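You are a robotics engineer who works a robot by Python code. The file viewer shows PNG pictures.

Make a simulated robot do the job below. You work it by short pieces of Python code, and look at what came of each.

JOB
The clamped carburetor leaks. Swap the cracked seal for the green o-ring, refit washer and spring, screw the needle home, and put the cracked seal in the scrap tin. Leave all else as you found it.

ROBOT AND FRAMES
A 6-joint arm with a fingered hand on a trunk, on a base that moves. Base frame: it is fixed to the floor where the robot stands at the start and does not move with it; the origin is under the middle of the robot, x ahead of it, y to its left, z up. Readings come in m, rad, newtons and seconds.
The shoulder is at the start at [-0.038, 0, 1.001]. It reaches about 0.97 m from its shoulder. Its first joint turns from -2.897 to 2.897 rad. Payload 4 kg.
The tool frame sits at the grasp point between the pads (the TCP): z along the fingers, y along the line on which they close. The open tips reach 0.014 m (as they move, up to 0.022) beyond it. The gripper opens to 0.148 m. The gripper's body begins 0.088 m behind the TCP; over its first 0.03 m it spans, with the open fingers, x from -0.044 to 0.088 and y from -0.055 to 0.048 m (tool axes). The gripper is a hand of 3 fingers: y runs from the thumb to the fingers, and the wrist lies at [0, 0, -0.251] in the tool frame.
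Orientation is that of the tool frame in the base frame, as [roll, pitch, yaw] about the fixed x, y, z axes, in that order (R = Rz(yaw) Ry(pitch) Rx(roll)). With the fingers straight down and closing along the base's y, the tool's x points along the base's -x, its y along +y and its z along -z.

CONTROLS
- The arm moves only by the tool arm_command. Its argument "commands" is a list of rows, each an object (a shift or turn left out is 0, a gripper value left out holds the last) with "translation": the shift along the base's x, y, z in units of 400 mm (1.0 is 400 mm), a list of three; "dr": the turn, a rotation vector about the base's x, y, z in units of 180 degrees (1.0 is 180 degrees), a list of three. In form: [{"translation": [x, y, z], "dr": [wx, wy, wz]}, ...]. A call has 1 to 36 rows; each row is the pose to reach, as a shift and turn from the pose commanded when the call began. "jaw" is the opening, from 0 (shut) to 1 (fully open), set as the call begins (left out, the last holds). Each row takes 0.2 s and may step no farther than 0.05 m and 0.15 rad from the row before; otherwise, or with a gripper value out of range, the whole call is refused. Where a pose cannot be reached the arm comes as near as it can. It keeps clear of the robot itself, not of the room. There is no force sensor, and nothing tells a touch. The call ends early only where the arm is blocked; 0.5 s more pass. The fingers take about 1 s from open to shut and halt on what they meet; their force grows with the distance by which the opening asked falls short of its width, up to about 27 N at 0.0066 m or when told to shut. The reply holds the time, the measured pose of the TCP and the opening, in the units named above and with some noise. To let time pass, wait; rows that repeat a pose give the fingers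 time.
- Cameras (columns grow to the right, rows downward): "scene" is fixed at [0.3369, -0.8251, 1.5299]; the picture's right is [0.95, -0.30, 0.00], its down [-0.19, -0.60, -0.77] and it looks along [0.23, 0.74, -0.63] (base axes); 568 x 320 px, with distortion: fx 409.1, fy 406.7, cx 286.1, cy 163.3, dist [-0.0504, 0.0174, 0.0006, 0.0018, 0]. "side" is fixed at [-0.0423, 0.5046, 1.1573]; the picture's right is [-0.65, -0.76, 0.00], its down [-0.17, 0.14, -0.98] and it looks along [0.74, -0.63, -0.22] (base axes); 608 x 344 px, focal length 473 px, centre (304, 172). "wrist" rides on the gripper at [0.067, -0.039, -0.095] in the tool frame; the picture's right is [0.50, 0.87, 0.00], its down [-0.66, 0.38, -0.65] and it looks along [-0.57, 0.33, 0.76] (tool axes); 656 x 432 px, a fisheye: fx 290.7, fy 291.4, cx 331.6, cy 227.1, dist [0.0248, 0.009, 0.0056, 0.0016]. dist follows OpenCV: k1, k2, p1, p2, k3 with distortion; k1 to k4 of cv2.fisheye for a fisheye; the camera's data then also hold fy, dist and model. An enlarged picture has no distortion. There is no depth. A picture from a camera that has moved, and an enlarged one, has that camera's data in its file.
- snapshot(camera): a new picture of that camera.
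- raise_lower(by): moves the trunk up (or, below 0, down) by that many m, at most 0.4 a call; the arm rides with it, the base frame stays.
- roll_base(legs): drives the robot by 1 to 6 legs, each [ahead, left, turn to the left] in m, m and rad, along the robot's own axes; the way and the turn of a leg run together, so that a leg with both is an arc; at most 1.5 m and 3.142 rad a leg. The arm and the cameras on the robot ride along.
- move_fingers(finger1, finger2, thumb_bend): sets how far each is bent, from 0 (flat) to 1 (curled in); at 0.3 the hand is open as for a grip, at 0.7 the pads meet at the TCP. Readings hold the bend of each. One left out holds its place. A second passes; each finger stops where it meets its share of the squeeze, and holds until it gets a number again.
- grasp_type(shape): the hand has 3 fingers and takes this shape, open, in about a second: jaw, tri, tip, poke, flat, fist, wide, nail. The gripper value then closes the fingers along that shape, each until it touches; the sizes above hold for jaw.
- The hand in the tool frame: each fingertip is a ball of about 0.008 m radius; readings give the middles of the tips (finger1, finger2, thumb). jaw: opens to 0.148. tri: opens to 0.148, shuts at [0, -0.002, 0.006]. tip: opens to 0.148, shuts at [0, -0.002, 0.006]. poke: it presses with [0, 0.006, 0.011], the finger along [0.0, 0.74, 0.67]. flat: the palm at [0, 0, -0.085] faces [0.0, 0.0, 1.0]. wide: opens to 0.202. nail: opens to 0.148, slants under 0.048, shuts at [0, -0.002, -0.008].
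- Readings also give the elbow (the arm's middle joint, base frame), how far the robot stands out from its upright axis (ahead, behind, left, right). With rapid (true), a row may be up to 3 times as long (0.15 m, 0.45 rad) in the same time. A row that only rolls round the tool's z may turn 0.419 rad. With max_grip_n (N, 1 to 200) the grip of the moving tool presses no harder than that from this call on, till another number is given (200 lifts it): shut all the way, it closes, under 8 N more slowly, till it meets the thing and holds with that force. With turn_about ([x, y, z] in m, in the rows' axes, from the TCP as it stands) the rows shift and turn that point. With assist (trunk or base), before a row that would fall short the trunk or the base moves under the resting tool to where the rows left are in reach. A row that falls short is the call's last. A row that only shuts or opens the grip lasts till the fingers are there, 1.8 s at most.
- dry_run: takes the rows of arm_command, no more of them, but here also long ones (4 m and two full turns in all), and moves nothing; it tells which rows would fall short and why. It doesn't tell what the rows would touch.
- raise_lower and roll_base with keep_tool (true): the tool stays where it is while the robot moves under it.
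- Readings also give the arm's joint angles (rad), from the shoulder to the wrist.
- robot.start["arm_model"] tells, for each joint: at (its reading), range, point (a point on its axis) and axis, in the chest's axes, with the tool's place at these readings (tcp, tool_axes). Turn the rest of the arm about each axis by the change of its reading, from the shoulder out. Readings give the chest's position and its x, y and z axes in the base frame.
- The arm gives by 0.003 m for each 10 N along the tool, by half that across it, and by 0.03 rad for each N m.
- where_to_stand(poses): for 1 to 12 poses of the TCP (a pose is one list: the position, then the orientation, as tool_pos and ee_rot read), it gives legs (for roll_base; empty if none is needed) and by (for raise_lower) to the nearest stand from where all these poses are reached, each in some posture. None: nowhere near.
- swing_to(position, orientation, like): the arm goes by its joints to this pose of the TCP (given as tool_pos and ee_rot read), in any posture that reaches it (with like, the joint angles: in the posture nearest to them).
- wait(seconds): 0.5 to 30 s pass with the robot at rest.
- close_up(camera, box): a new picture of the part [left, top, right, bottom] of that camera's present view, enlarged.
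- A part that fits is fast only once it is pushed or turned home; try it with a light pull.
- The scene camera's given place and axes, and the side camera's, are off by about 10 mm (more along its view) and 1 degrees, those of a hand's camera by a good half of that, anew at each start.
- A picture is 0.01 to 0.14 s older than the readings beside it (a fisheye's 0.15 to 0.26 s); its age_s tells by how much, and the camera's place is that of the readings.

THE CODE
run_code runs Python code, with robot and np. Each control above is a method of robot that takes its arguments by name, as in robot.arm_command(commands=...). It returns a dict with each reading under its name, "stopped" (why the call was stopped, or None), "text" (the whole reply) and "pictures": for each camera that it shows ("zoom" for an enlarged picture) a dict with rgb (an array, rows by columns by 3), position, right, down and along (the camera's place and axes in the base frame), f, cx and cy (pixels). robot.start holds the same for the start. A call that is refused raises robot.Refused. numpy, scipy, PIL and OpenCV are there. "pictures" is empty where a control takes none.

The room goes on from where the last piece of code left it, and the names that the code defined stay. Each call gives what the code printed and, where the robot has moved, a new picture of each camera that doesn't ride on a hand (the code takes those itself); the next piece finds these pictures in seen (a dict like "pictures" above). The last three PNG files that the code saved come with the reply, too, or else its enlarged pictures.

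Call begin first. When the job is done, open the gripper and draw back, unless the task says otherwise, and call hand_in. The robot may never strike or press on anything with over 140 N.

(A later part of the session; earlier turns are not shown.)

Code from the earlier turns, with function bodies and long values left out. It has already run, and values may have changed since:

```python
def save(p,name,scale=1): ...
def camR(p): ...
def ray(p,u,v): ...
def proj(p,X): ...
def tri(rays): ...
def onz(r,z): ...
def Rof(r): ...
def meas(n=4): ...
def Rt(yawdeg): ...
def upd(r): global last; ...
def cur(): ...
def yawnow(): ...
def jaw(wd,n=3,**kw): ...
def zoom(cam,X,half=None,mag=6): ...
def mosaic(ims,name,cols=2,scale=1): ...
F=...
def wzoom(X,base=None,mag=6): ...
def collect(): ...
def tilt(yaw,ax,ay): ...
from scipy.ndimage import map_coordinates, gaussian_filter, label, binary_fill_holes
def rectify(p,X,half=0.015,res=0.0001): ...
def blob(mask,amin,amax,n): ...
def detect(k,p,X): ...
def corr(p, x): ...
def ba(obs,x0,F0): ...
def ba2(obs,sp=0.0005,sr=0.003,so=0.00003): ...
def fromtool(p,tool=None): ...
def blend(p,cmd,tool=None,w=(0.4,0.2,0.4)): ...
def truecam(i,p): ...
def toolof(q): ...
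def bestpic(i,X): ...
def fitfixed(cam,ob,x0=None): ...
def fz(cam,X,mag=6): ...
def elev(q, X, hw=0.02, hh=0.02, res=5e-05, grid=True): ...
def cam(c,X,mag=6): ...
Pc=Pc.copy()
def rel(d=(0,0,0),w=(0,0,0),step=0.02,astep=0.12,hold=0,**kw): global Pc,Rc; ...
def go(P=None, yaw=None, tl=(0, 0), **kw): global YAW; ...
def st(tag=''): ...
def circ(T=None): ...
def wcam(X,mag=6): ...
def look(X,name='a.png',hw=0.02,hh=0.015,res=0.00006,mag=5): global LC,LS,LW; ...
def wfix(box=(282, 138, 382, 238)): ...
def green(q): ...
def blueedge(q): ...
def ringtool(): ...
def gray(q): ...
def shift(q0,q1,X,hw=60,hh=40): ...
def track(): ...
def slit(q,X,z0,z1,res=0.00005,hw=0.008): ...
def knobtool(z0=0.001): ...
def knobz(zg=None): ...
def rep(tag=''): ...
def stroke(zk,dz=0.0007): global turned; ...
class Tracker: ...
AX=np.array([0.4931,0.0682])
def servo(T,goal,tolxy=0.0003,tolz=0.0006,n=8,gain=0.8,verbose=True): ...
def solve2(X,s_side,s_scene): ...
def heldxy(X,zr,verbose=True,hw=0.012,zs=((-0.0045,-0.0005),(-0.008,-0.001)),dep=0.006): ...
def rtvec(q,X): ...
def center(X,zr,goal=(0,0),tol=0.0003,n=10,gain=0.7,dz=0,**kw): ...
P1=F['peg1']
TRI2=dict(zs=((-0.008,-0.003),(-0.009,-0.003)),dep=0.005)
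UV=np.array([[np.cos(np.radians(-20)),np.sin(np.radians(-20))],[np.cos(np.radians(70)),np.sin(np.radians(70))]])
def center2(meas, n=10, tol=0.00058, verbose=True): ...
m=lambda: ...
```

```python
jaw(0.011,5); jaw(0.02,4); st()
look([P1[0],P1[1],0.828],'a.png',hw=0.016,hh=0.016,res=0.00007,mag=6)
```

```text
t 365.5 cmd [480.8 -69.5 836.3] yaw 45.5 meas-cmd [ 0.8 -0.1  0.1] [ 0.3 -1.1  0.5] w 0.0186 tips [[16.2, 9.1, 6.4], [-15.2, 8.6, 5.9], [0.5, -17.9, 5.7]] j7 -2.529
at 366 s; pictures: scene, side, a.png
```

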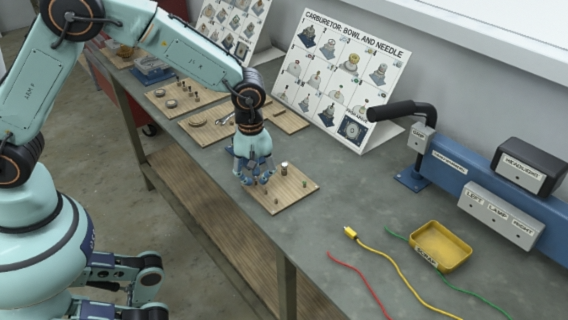

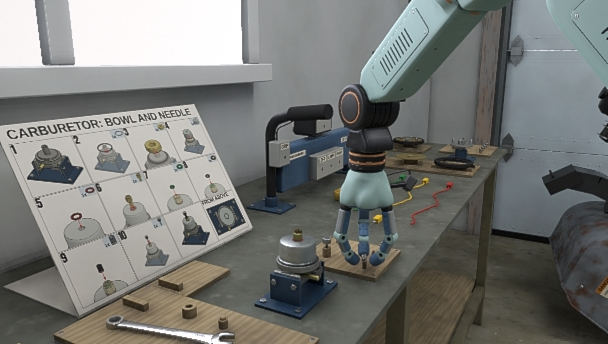

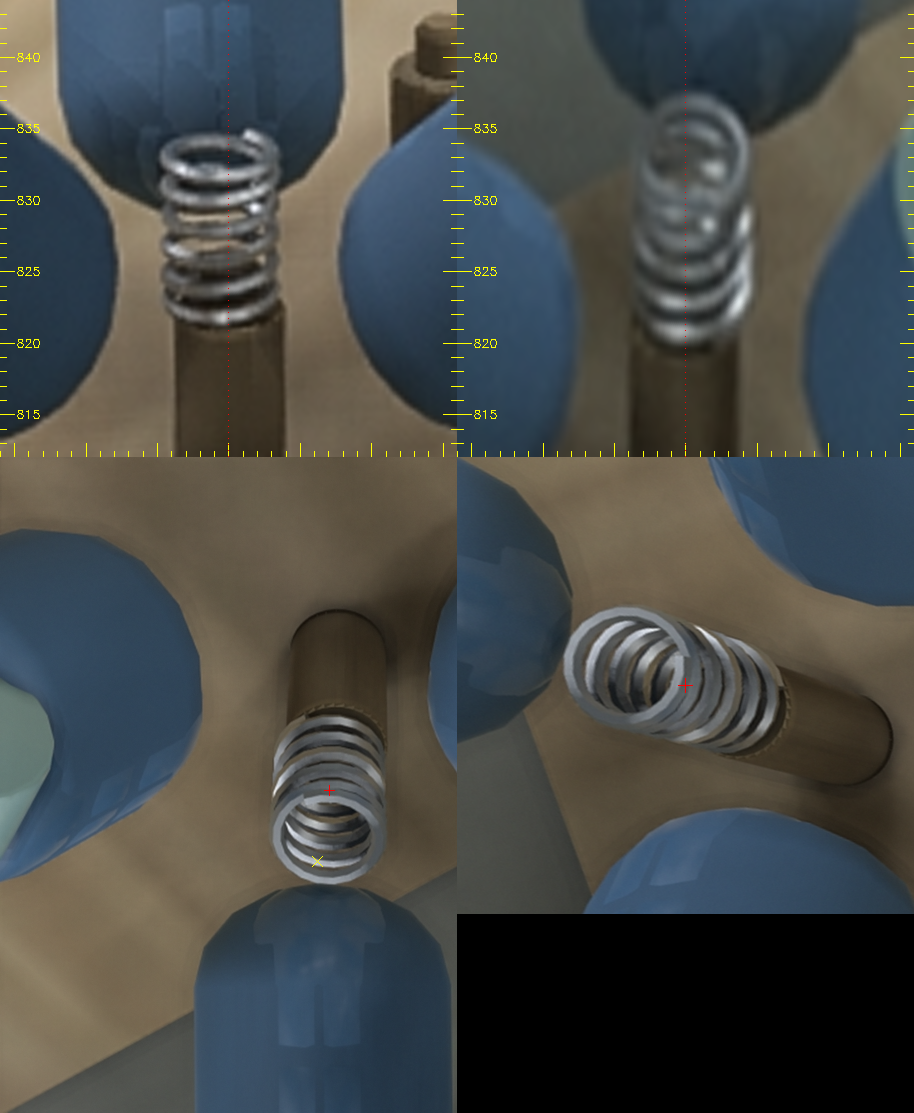

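```python
rel([0,0,0.025],step=0.005)
go([Pc[0],Pc[1],0.96],step=0.02)
upd(robot.grasp_type(shape='nail')); jaw(0.02,6)
go([AX[0]-0.001,AX[1]-0.0003,0.96],50.3,step=0.02)
go([AX[0]-0.001,AX[1]-0.0003,0.92],step=0.01)
go([AX[0]-0.001,AX[1]-0.0003,0.9065],step=0.004,hold=2); st()
def fbottom(X,zg,x0=0.008,x1=0.024):
    res=0.00005; q=cam('side',[X[0],X[1],zg]); im=elev(q,[X[0],X[1],zg],0.026,0.006,res,grid=False).astype(float)
    f=gaussian_filter(im,(1,3,0)); n=f.shape[1]; out=[]
    for sg in (-1,1):
        best=[]
        for x in np.arange(x0,x1,0.0005):
            c=int(n/2+sg*x/res); col=f[:,c]; blue=(col[:,2]/(col[:,0]+2)>1.18)
            if not blue[5:15].all(): continue
            r=np.argmin(blue[5:])+5
            if r>8 and r<len(col)-10:
                g=np.abs(np.diff(col[r-8:r+9],axis=0)).sum(1); w=g**2; r=r-8+0.5+(w*np.arange(len(g))).sum()/w.sum()
                best.append(r)
        out.append(zg*1000+(im.shape[0]/2-np.sort(best)[-3:].mean())*res*1000 if best else np.nan)
    return np.round(out,2)
NAO=dict(zs=((-0.005,-0.001),(-0.007,-0.001)),dep=0.009)
print(fbottom(AX,0.8975)); heldxy(AX,Pc[2]+0.001,**NAO)
look([AX[0],AX[1],0.906],'a.png',hw=0.02,hh=0.014,res=0.00006,mag=6)
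```

```text
t 377.5 cmd [492.1  67.9 906.5] yaw 50.3 meas-cmd [ 0.3 -0.4  0.1] [-3.3  0.7 -4.3] w 0.0202 tips [[15.2, 8.7, -8.5], [-14.6, 8.9, -7.8], [-0.2, -17.8, -8.5]] j7 -2.29
[896.69 896.87]
slits [array([ 0.7 ,  0.02, 15.72]), array([-0.02,  0.02, 15.05])] offset [-0.22 -0.77]
at 378 s; pictures: scene, side, a.png
```

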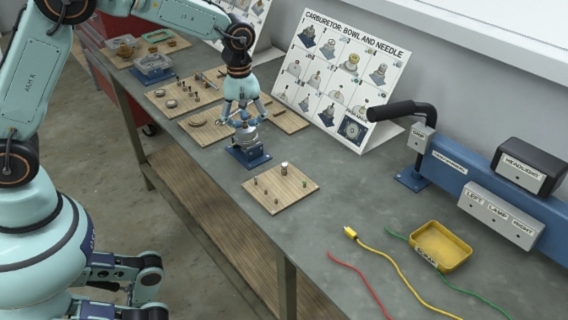

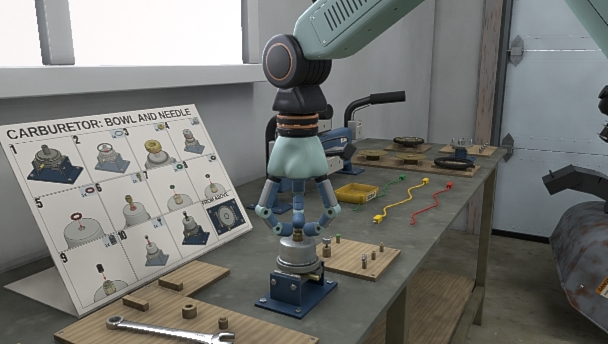

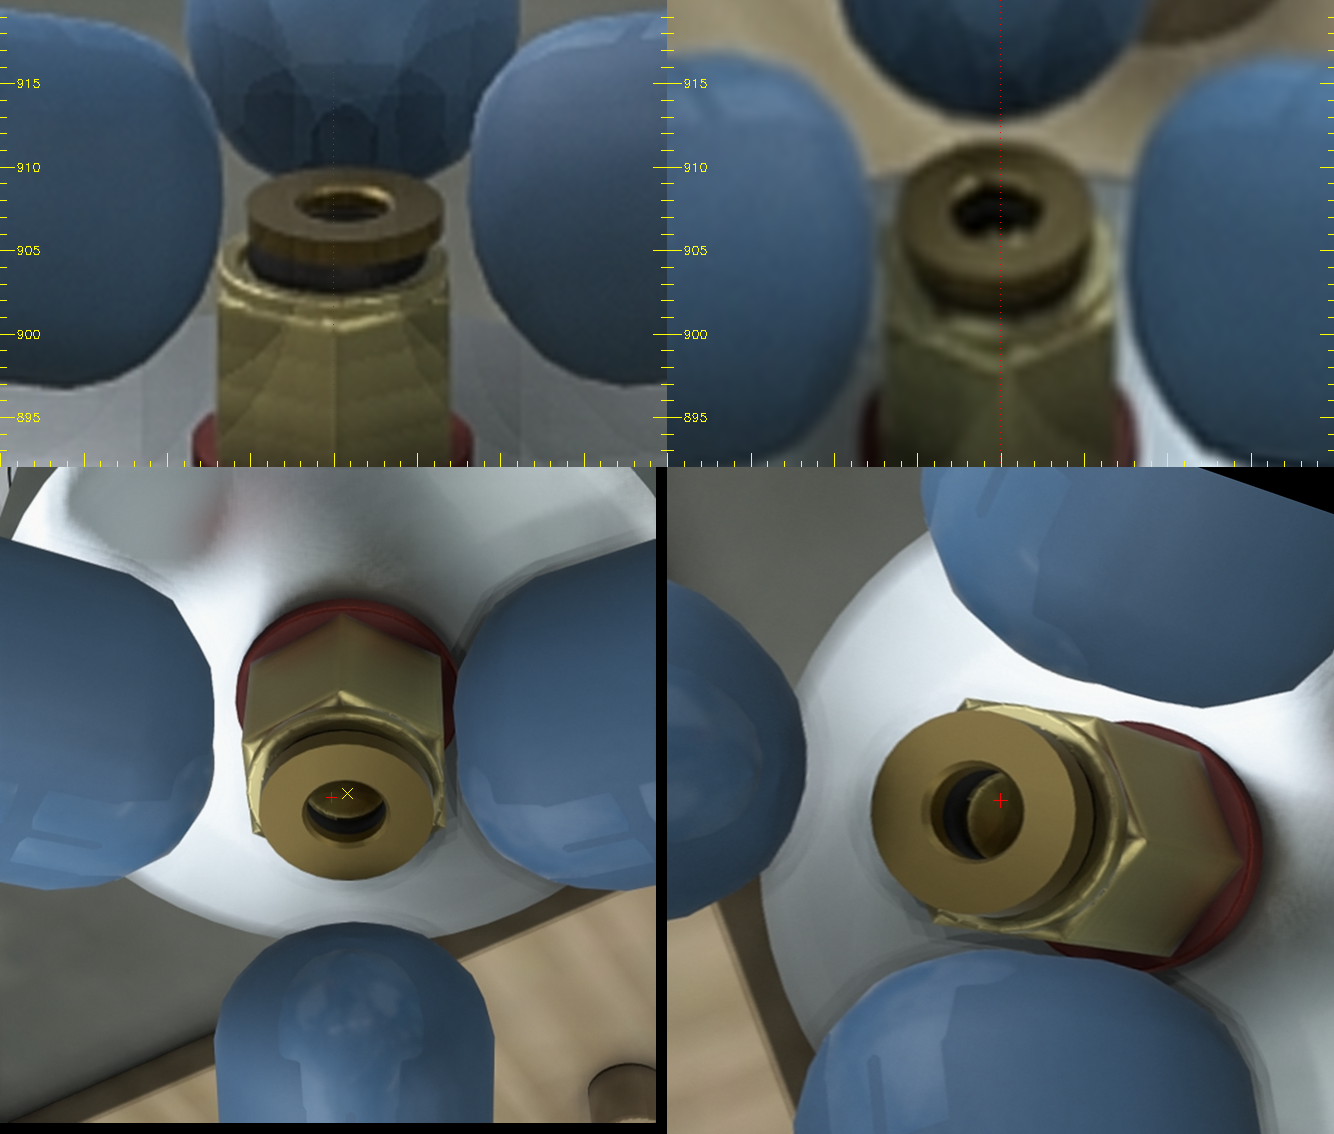

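```python
jaw(0.0,10,max_grip_n=4); st(); print(circ(),fbottom(AX,0.8995))
look([AX[0],AX[1],0.906],'b.png',hw=0.014,hh=0.012,res=0.00005,mag=6)
rel([0,0,0.007],step=0.0015,hold=2); st()
look([AX[0],AX[1],0.909],'a.png',hw=0.014,hh=0.012,res=0.00005,mag=6)
```

```text
t 380.5 cmd [492.1  67.9 906.5] yaw 50.3 meas-cmd [ 0.5 -0.1  0.5] [-3.3  0.7 -4.3] w 0.0063 tips [[8.9, 5.0, -7.8], [-9.5, 4.9, -7.7], [0.2, -11.5, -7.7]] j7 -2.29
(array([-0.27, -0.71]), 10.8, array([-7.8, -7.7, -7.7])) [898.13 898.44]
 t 382.0 cmd [492.1  67.9 913.5] yaw 50.3 meas-cmd [ 1.7  0.  -0.9] [-3.3  0.7 -4.3] w 0.0059 tips [[9.0, 6.9, -7.4], [-9.2, 4.4, -7.8], [0.2, -11.5, -7.7]] j7 -2.29
at 382 s; pictures: scene, side, b.png, a.png
```

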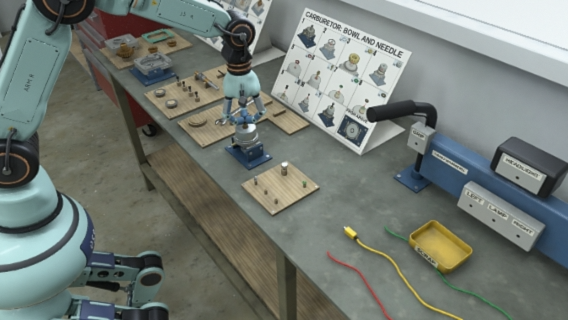

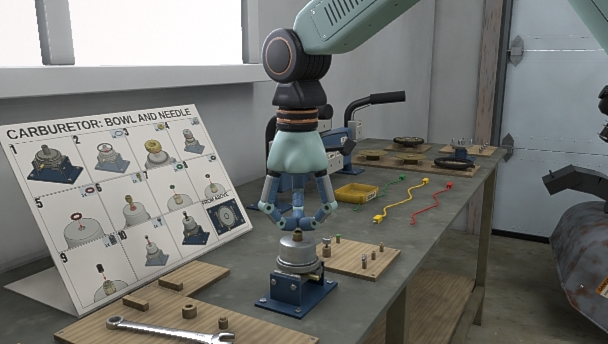

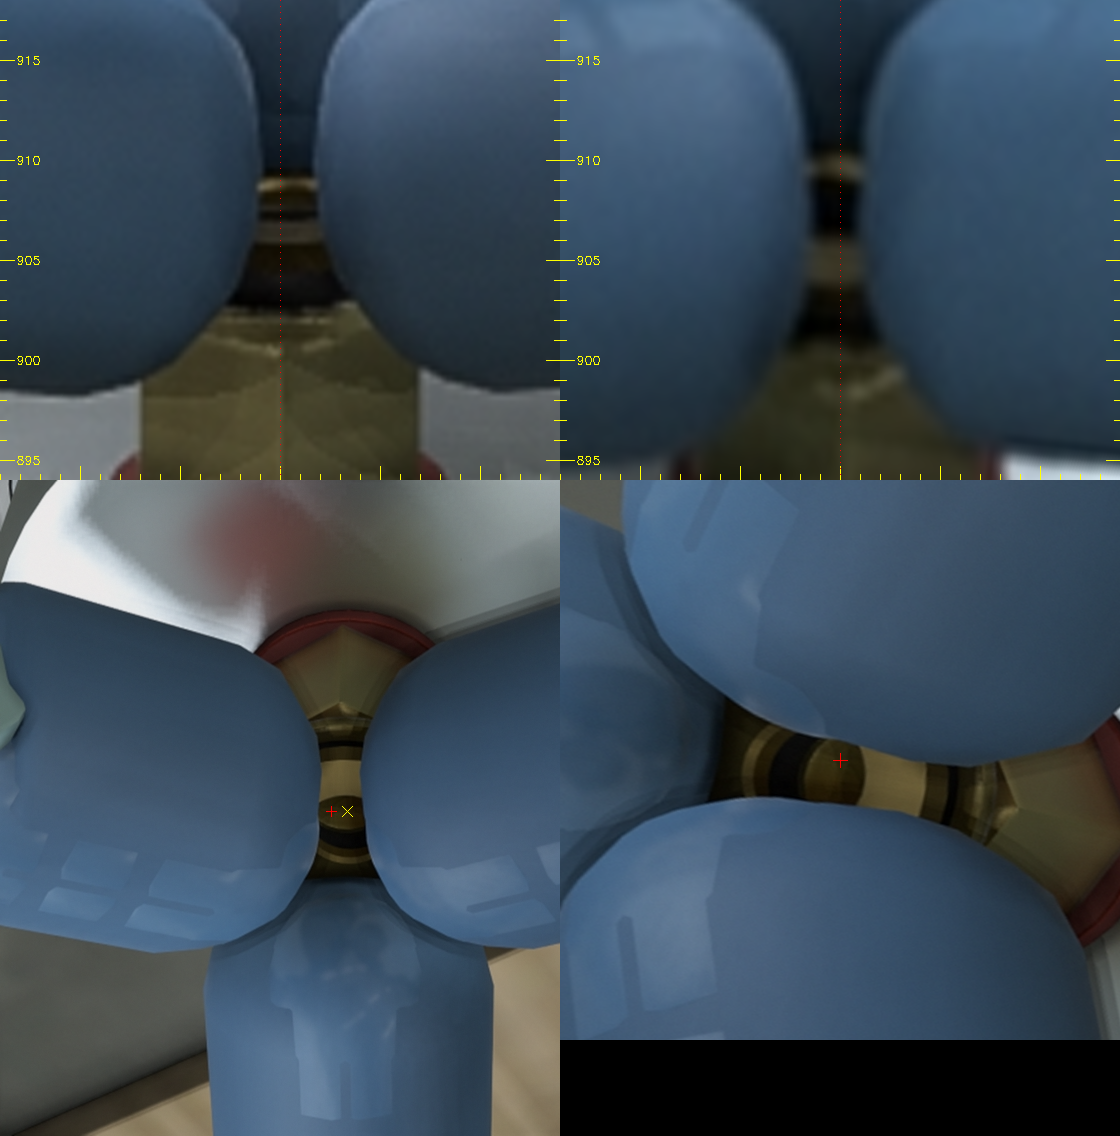

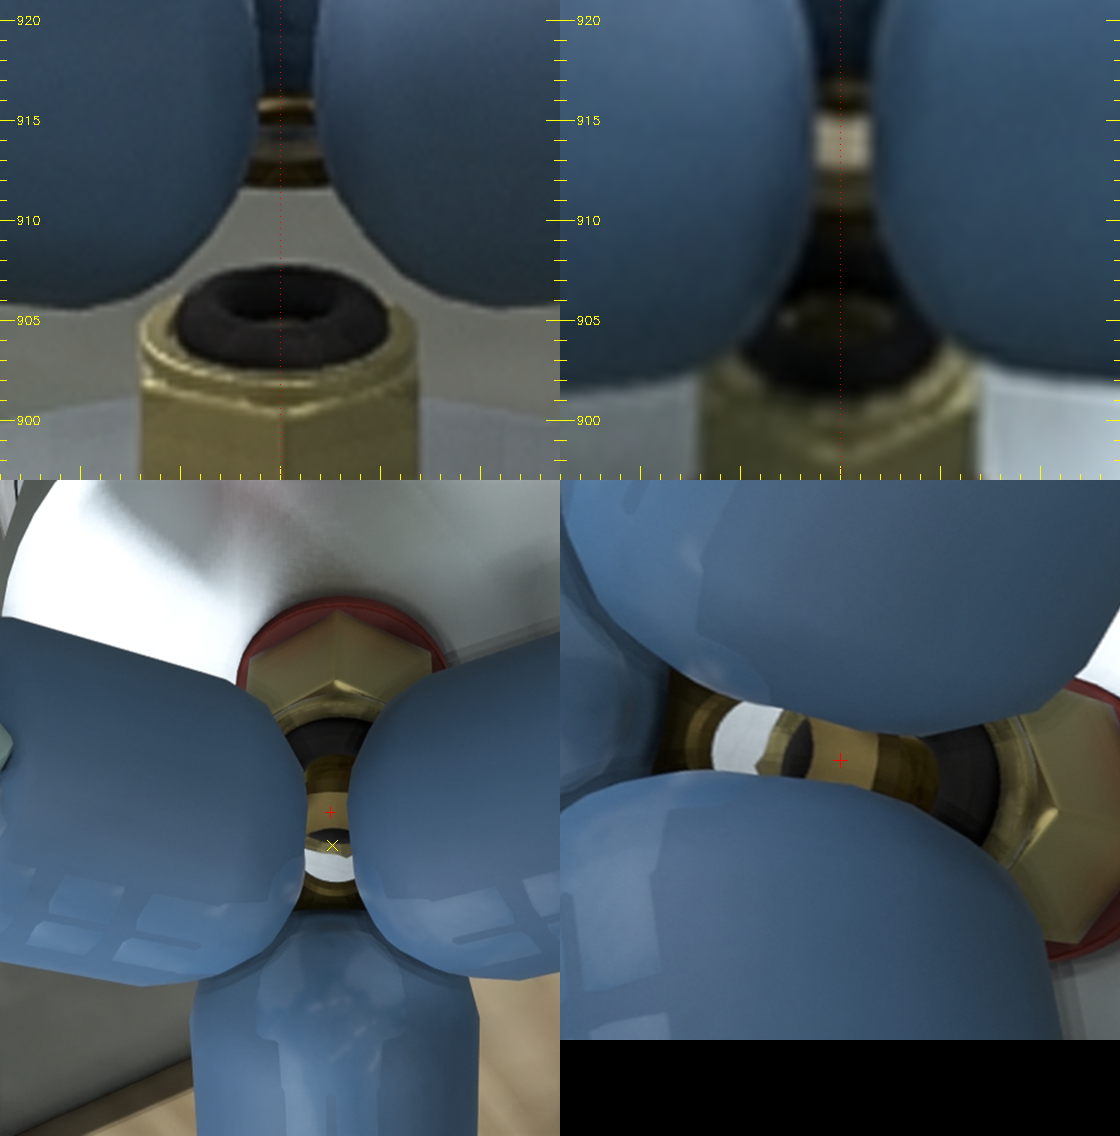

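```python
go([Pc[0],Pc[1],0.955],step=0.01)
P3=F['peg3']
go([P3[0]-0.001,P3[1]+0.0005,0.955],42.5,step=0.015)
go([P3[0]-0.001,P3[1]+0.0005,0.85],step=0.015)
go([P3[0]-0.001,P3[1]+0.0005,0.829],step=0.005,hold=2); st()
NAC=dict(zs=((-0.0045,-0.0005),(-0.008,-0.001)),dep=0.005)
m=lambda: heldxy(P3,Pc[2]+0.0012,verbose=False,**NAC)
center2(m); print(fbottom(P3,Pc[2]-0.008))
look([P3[0],P3[1],0.826],'a.png',hw=0.014,hh=0.012,res=0.00005,mag=6)
```

```text
t 390.1 cmd [ 509.1 -148.6  829. ] yaw 42.5 meas-cmd [ 1.5 -0.8 -0.7] [0.4 0.4 4.8] w 0.0059 tips [[9.0, 6.9, -7.4], [-8.8, 5.9, -8.0], [0.4, -10.4, -8.2]] j7 -2.63
   err xy [-0.77 -0.19] uv [-0.66 -0.44]
   err xy [-0.55  0.45] uv [-0.67  0.24]
   err xy [-0.28  1.41] uv [-0.74  1.23]
   err xy [-0.58  0.33] uv [-0.66  0.11]
   err xy [0.45 0.03] uv [0.41 0.18]
[821.39 821.75]
at 393 s; pictures: scene, side, a.png
```

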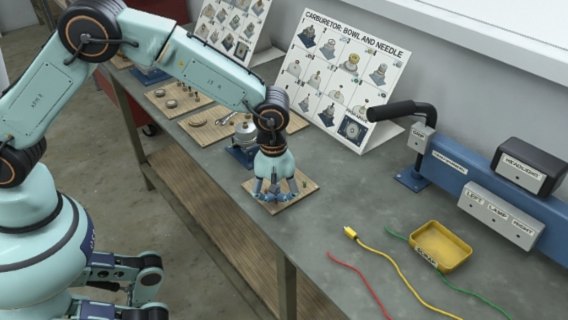

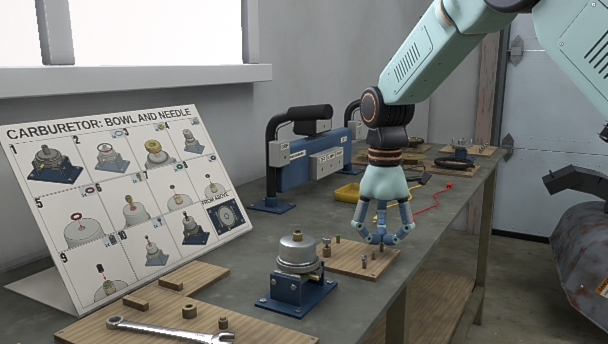

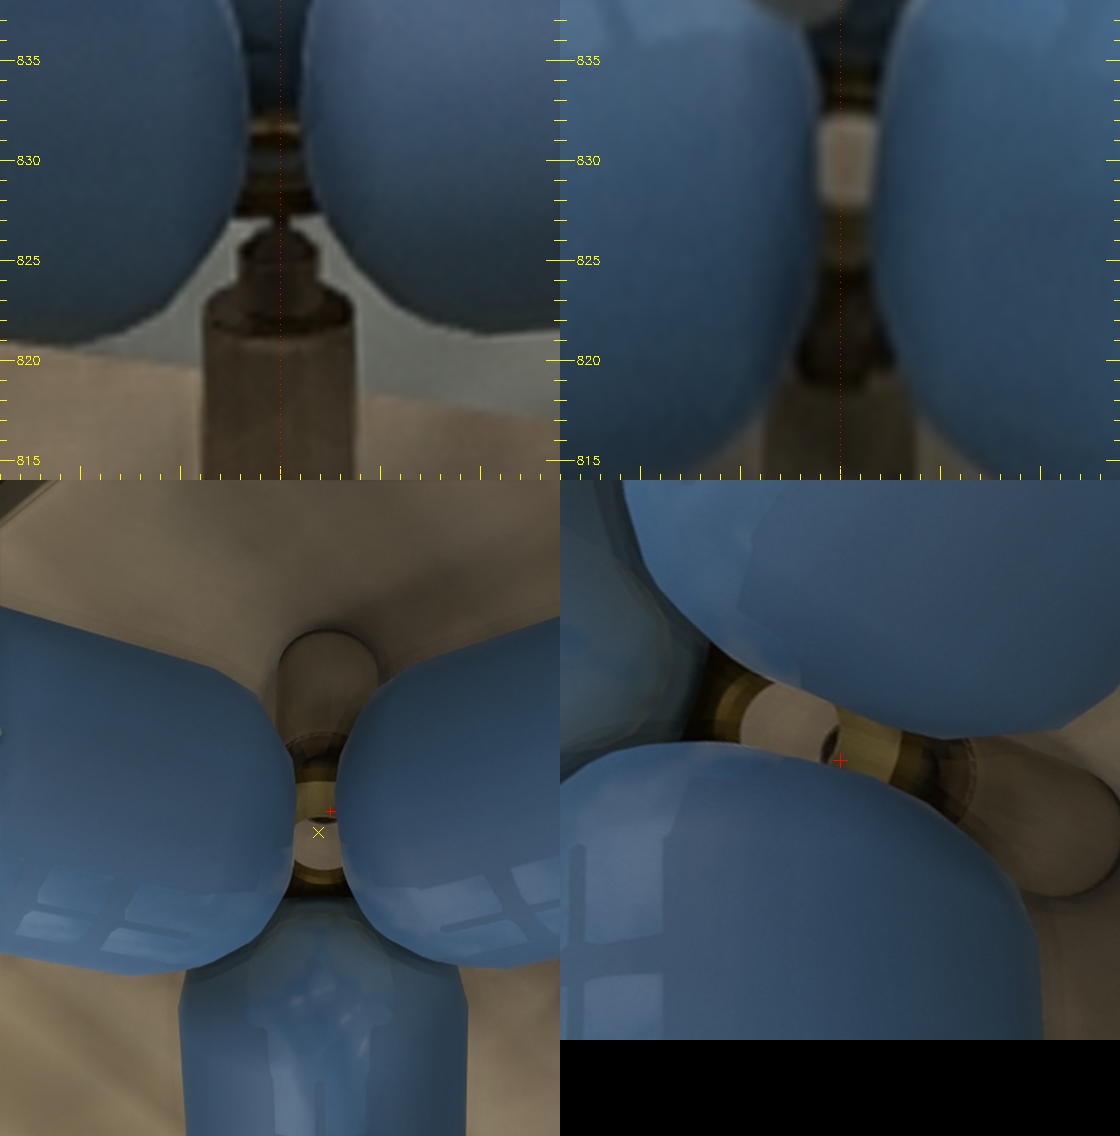

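```python
for dz in [-0.003,-0.0015,-0.002]:
    rel([0,0,dz],step=0.001,hold=2); center2(m,n=6); print(fbottom(P3,Pc[2]-0.008))
st()
look([P3[0],P3[1],0.824],'a.png',hw=0.014,hh=0.012,res=0.00005,mag=6)
```

```text
err xy [0.45 0.03] uv [0.41 0.18]
[818.13 818.39]
   err xy [ 0.07 -0.77] uv [ 0.33 -0.7 ]
   err xy [0.43 0.14] uv [0.35 0.27]
[817.21 817.47]
   err xy [0.4  0.24] uv [0.3  0.37]
[815.02 815.37]
 t 396.6 cmd [ 510.1 -149.2  822.5] yaw 42.5 meas-cmd [1.7 0.9 0.1] [-1.8 -0.3  2.8] w 0.0059 tips [[9.0, 6.9, -7.4], [-8.8, 5.9, -8.0], [0.4, -10.4, -8.2]] j7 -2.628
at 397 s; pictures: scene, side, a.png
```

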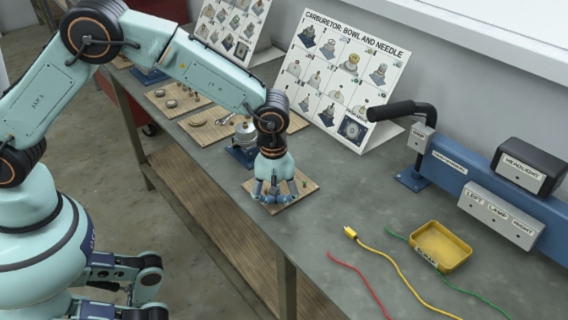

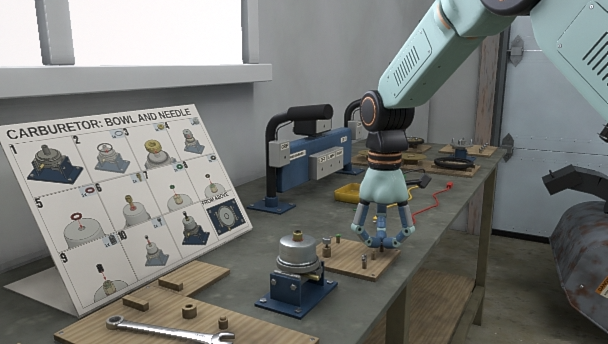

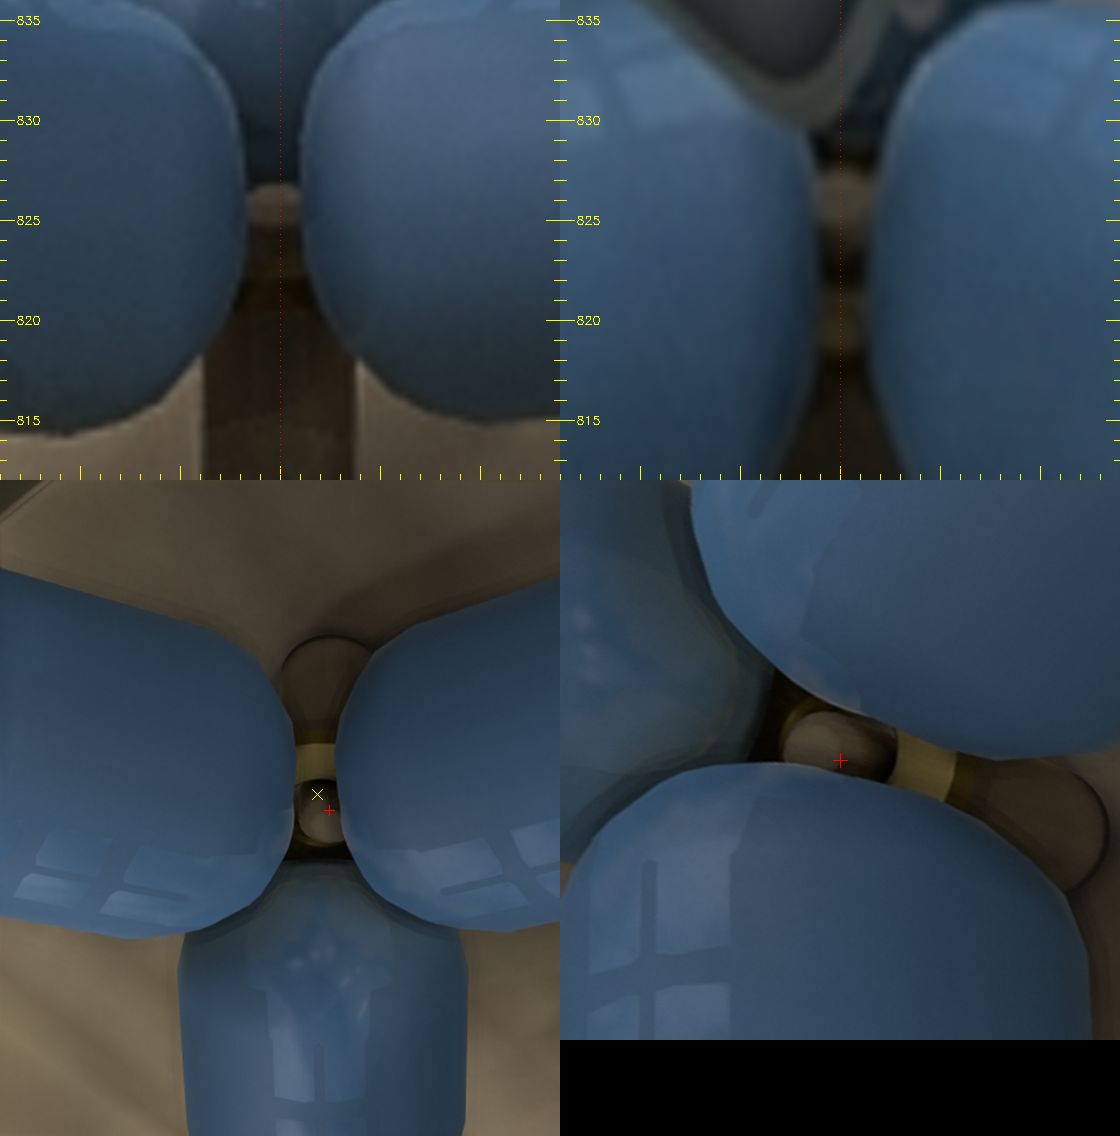

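```python
jaw(0.02,6); print(fbottom(P3,Pc[2]-0.0095)); WASH_REL=(Pc.copy(),heldxy(P3,Pc[2]+0.001,**NAO))
look([P3[0],P3[1],0.824],'b.png',hw=0.016,hh=0.012,res=0.00007,mag=6)
rel([0,0,0.02],step=0.004)
go([Pc[0],Pc[1],0.955],step=0.02)
go([AX[0]-0.001,AX[1]+0.0002,0.955],50.3,step=0.02)
go([AX[0]-0.001,AX[1]+0.0002,0.92],step=0.01)
go([AX[0]-0.001,AX[1]+0.0002,0.9055],step=0.004,hold=2); st()
m=lambda: heldxy(AX,Pc[2]+0.001,verbose=False,**NAO)
center2(m); print(fbottom(AX,Pc[2]-0.009))
look([AX[0],AX[1],0.905],'a.png',hw=0.016,hh=0.012,res=0.00005,mag=6)
```

```text
[813.74 814.14]
slits [array([-0.08,  0.03, 16.8 ]), array([ 0.38,  0.07, 15.55])] offset [ 0.81 -0.18]
 t 406.7 cmd [492.1  68.4 905.5] yaw 50.3 meas-cmd [ 0.5 -0.9 -1.2] [1.7 2.  0.7] w 0.0198 tips [[16.1, 9.1, -8.2], [-16.7, 9.1, -8.1], [-0.6, -18.2, -8.3]] j7 -2.297
   err xy [ 0.22 -0.58] uv [ 0.41 -0.47]
[895.8  896.21]
at 407 s; pictures: scene, side, b.png, a.png
```

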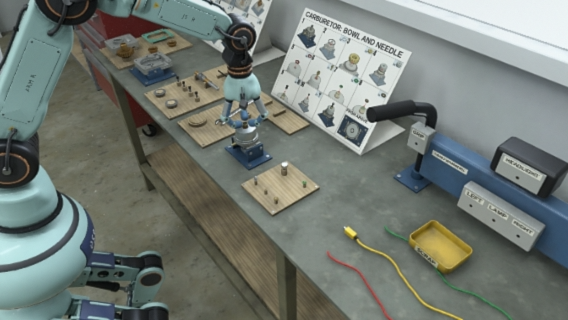

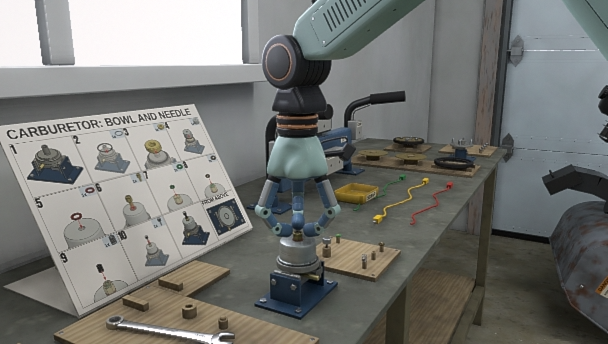

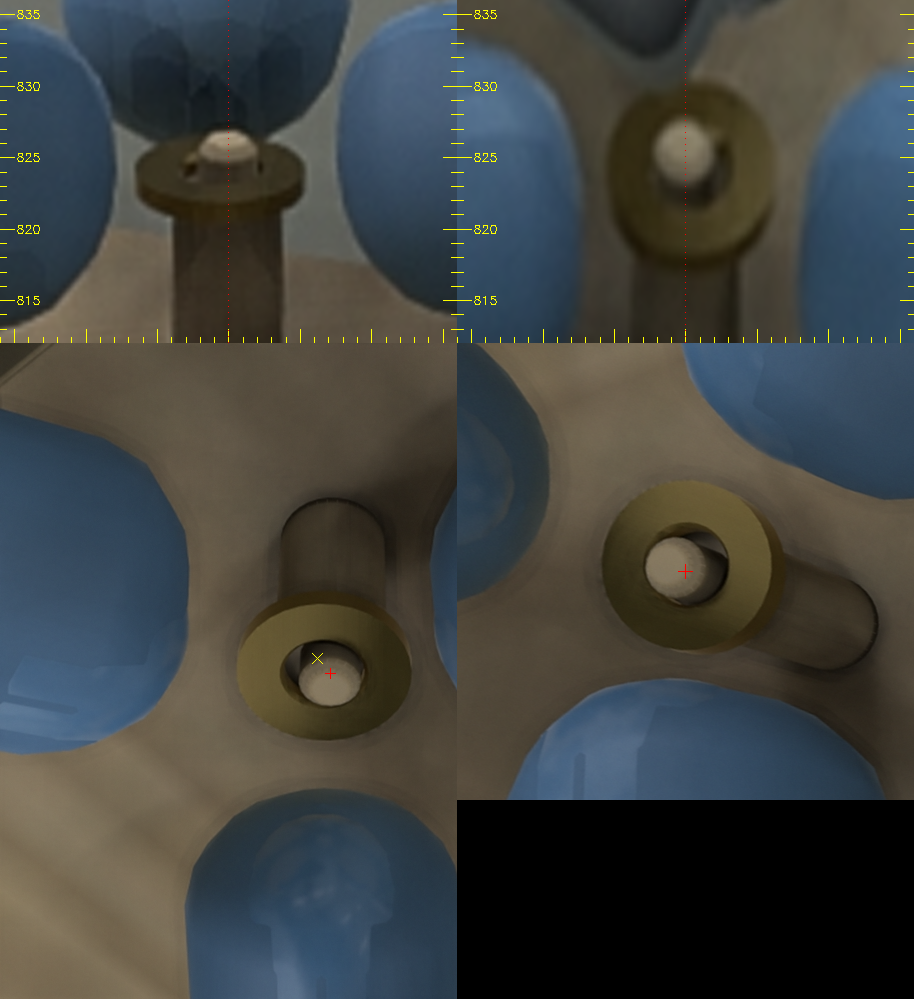

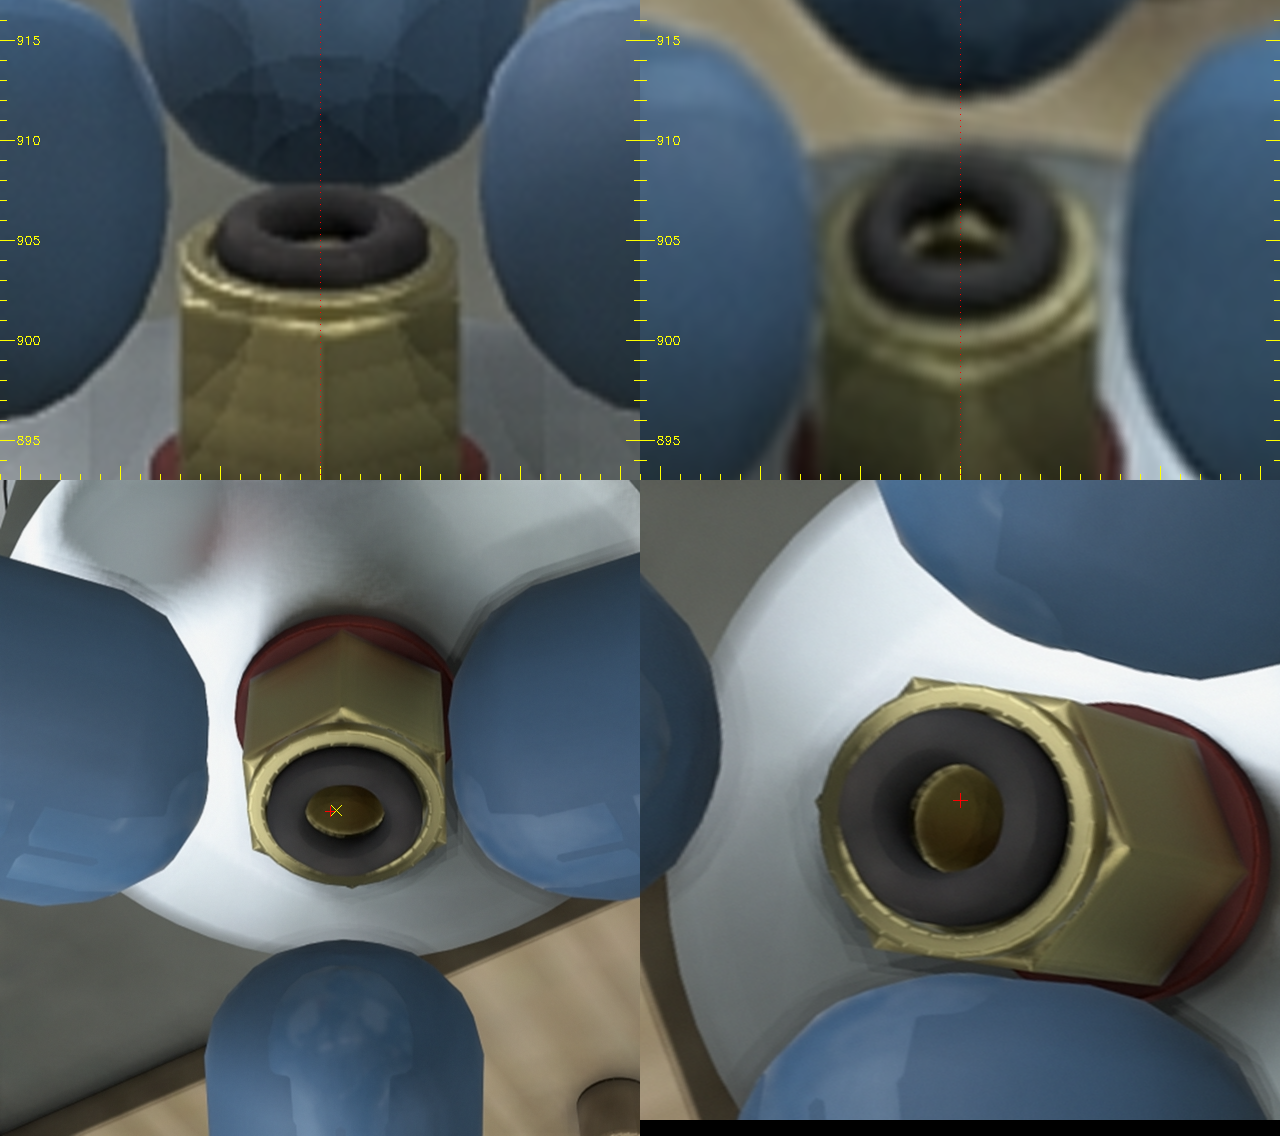

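```python
jaw(0.0,10,max_grip_n=4); st(); print(circ(),fbottom(AX,0.898)); heldxy(AX,Pc[2]+0.0,**NAC)
look([AX[0],AX[1],0.905],'a.png',hw=0.014,hh=0.012,res=0.00005,mag=6)
```

```text
t 409.7 cmd [492.1  68.4 905.5] yaw 50.3 meas-cmd [ 0.6 -0.6 -0.9] [1.7 2.  0.7] w 0.0039 tips [[9.4, 5.4, -9.1], [-8.0, 5.2, -8.6], [0.5, -9.7, -7.2]] j7 -2.297
(array([0.76, 0.32]), 10.02, array([-9.1, -8.6, -7.2])) [897.3  897.77]
slits [array([0.4 , 0.12, 4.65]), array([0.18, 0.07, 2.12])] offset [ 0.05 -0.58]
at 410 s; pictures: scene, side, a.png
```

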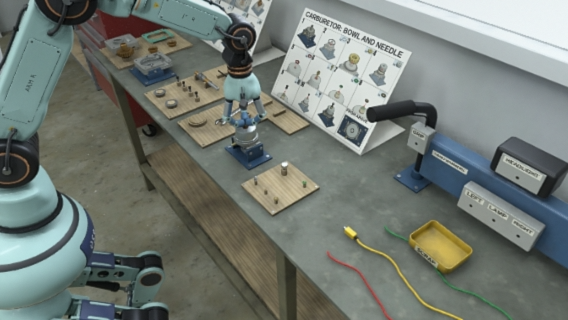

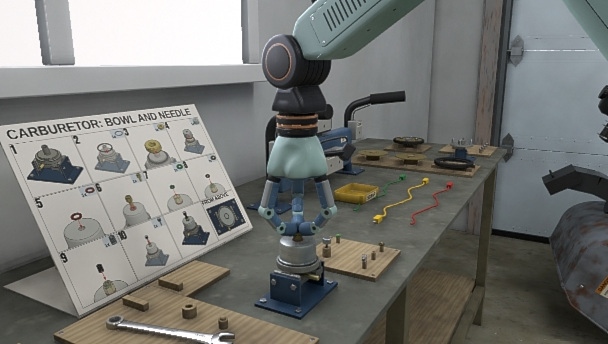

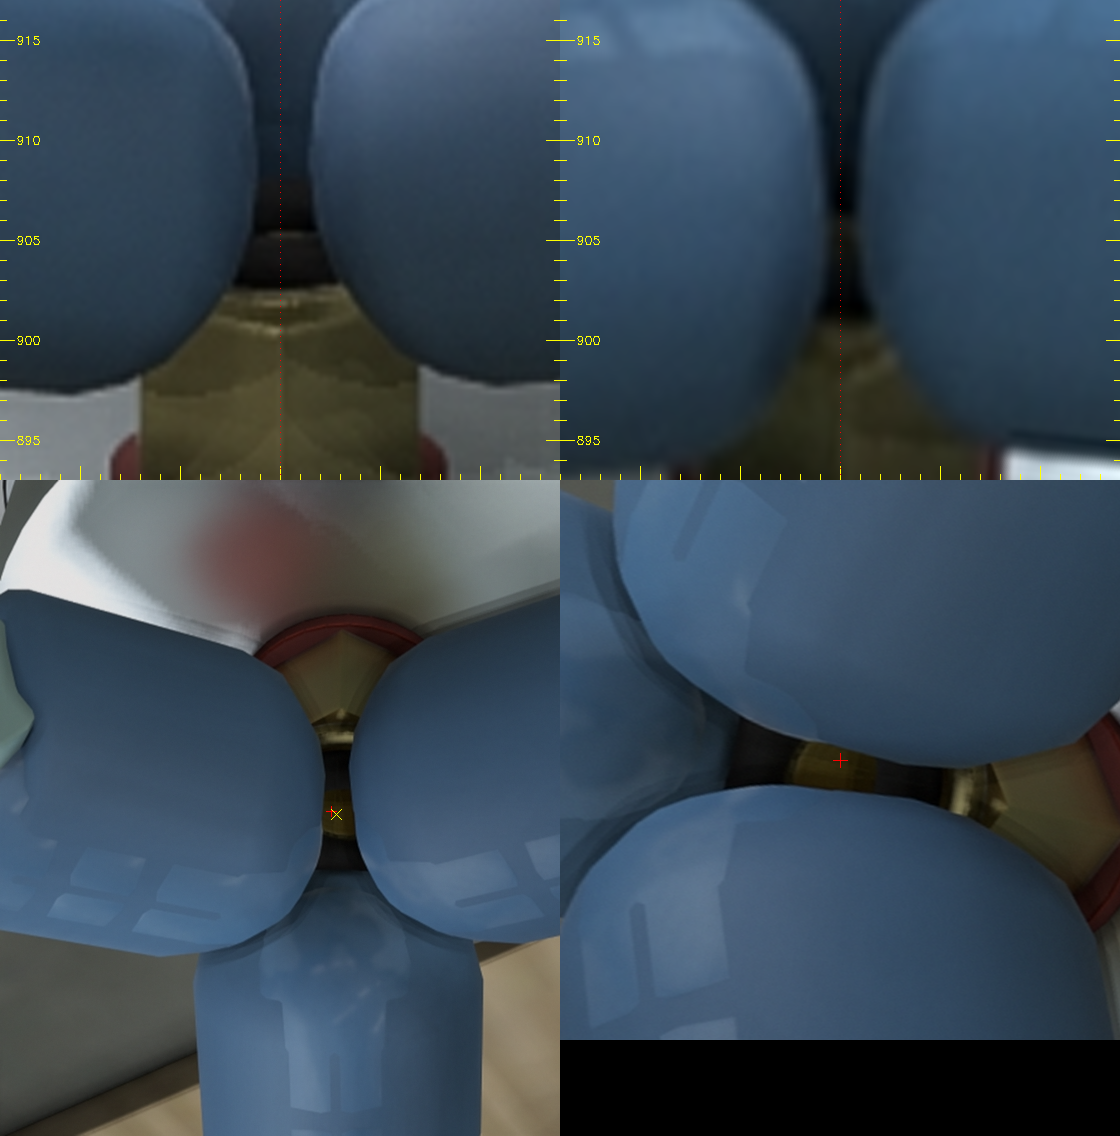

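```python
rel([0,0,0.006],step=0.001,hold=2); st(); print(circ())
look([AX[0],AX[1],0.908],'a.png',hw=0.014,hh=0.012,res=0.00005,mag=6)
```

```text
t 411.4 cmd [492.1  68.4 911.5] yaw 50.3 meas-cmd [ 1.4 -0.2 -0.7] [1.7 2.  0.7] w 0.0039 tips [[9.4, 5.4, -9.1], [-8.0, 5.2, -8.6], [0.5, -9.7, -7.2]] j7 -2.297
(array([0.76, 0.32]), 10.02, array([-9.1, -8.6, -7.2]))
at 411 s; pictures: scene, side, a.png
```

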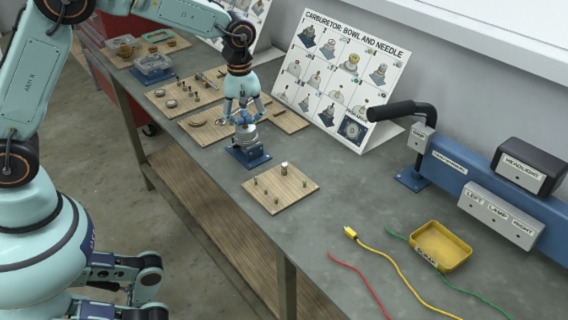

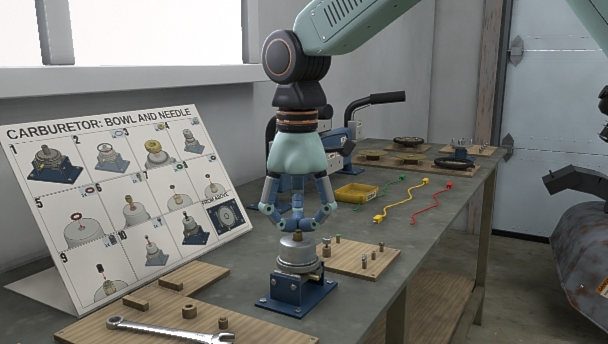

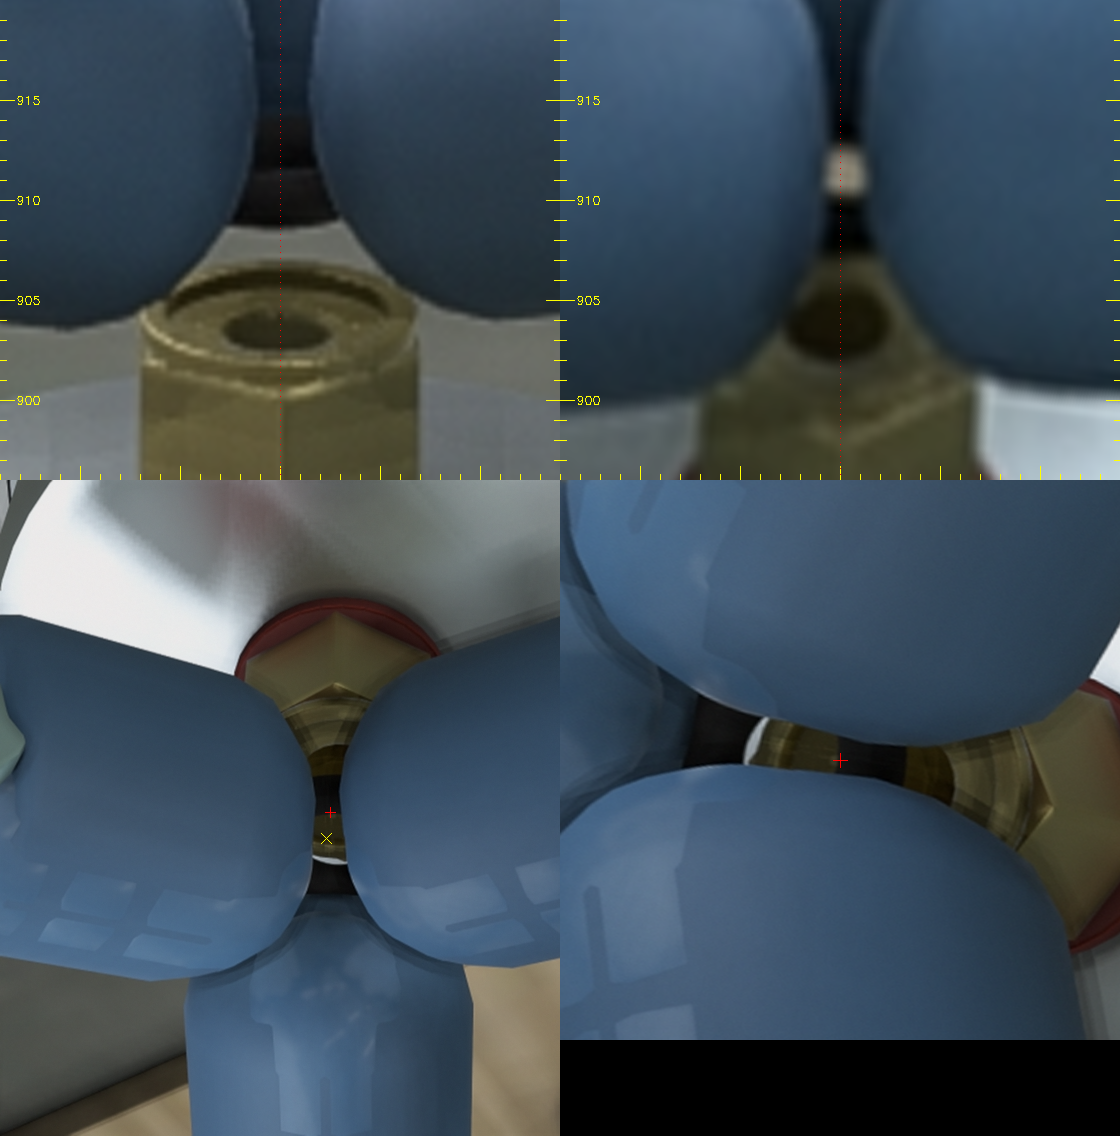

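```python
go([Pc[0],Pc[1],0.955],step=0.01)
P2=F['peg2']
go([P2[0]-0.0005,P2[1]+0.0005,0.955],46,step=0.015)
go([P2[0]-0.0005,P2[1]+0.0005,0.855],step=0.015)
go([P2[0]-0.0005,P2[1]+0.0005,0.830],step=0.005,hold=2); st()
m=lambda: heldxy(P2,Pc[2]+0.0005,verbose=False,**NAC)
center2(m); print(fbottom(P2,Pc[2]-0.008))
look([P2[0],P2[1],0.826],'a.png',hw=0.014,hh=0.012,res=0.00005,mag=6)
```

```text
t 418.8 cmd [ 495.  -109.3  830. ] yaw 46 meas-cmd [ 1.9 -0.9 -0.4] [-1.1  0.3  5.7] w 0.0035 tips [[9.6, 5.0, -7.6], [-8.5, 4.8, -7.7], [0.5, -9.7, -7.2]] j7 -2.62
   err xy [-0.24 -1.11] uv [ 0.16 -1.13]
   err xy [ 0.14 -0.07] uv [ 0.16 -0.02]
[821.53 821.76]
at 420 s; pictures: scene, side, a.png
```

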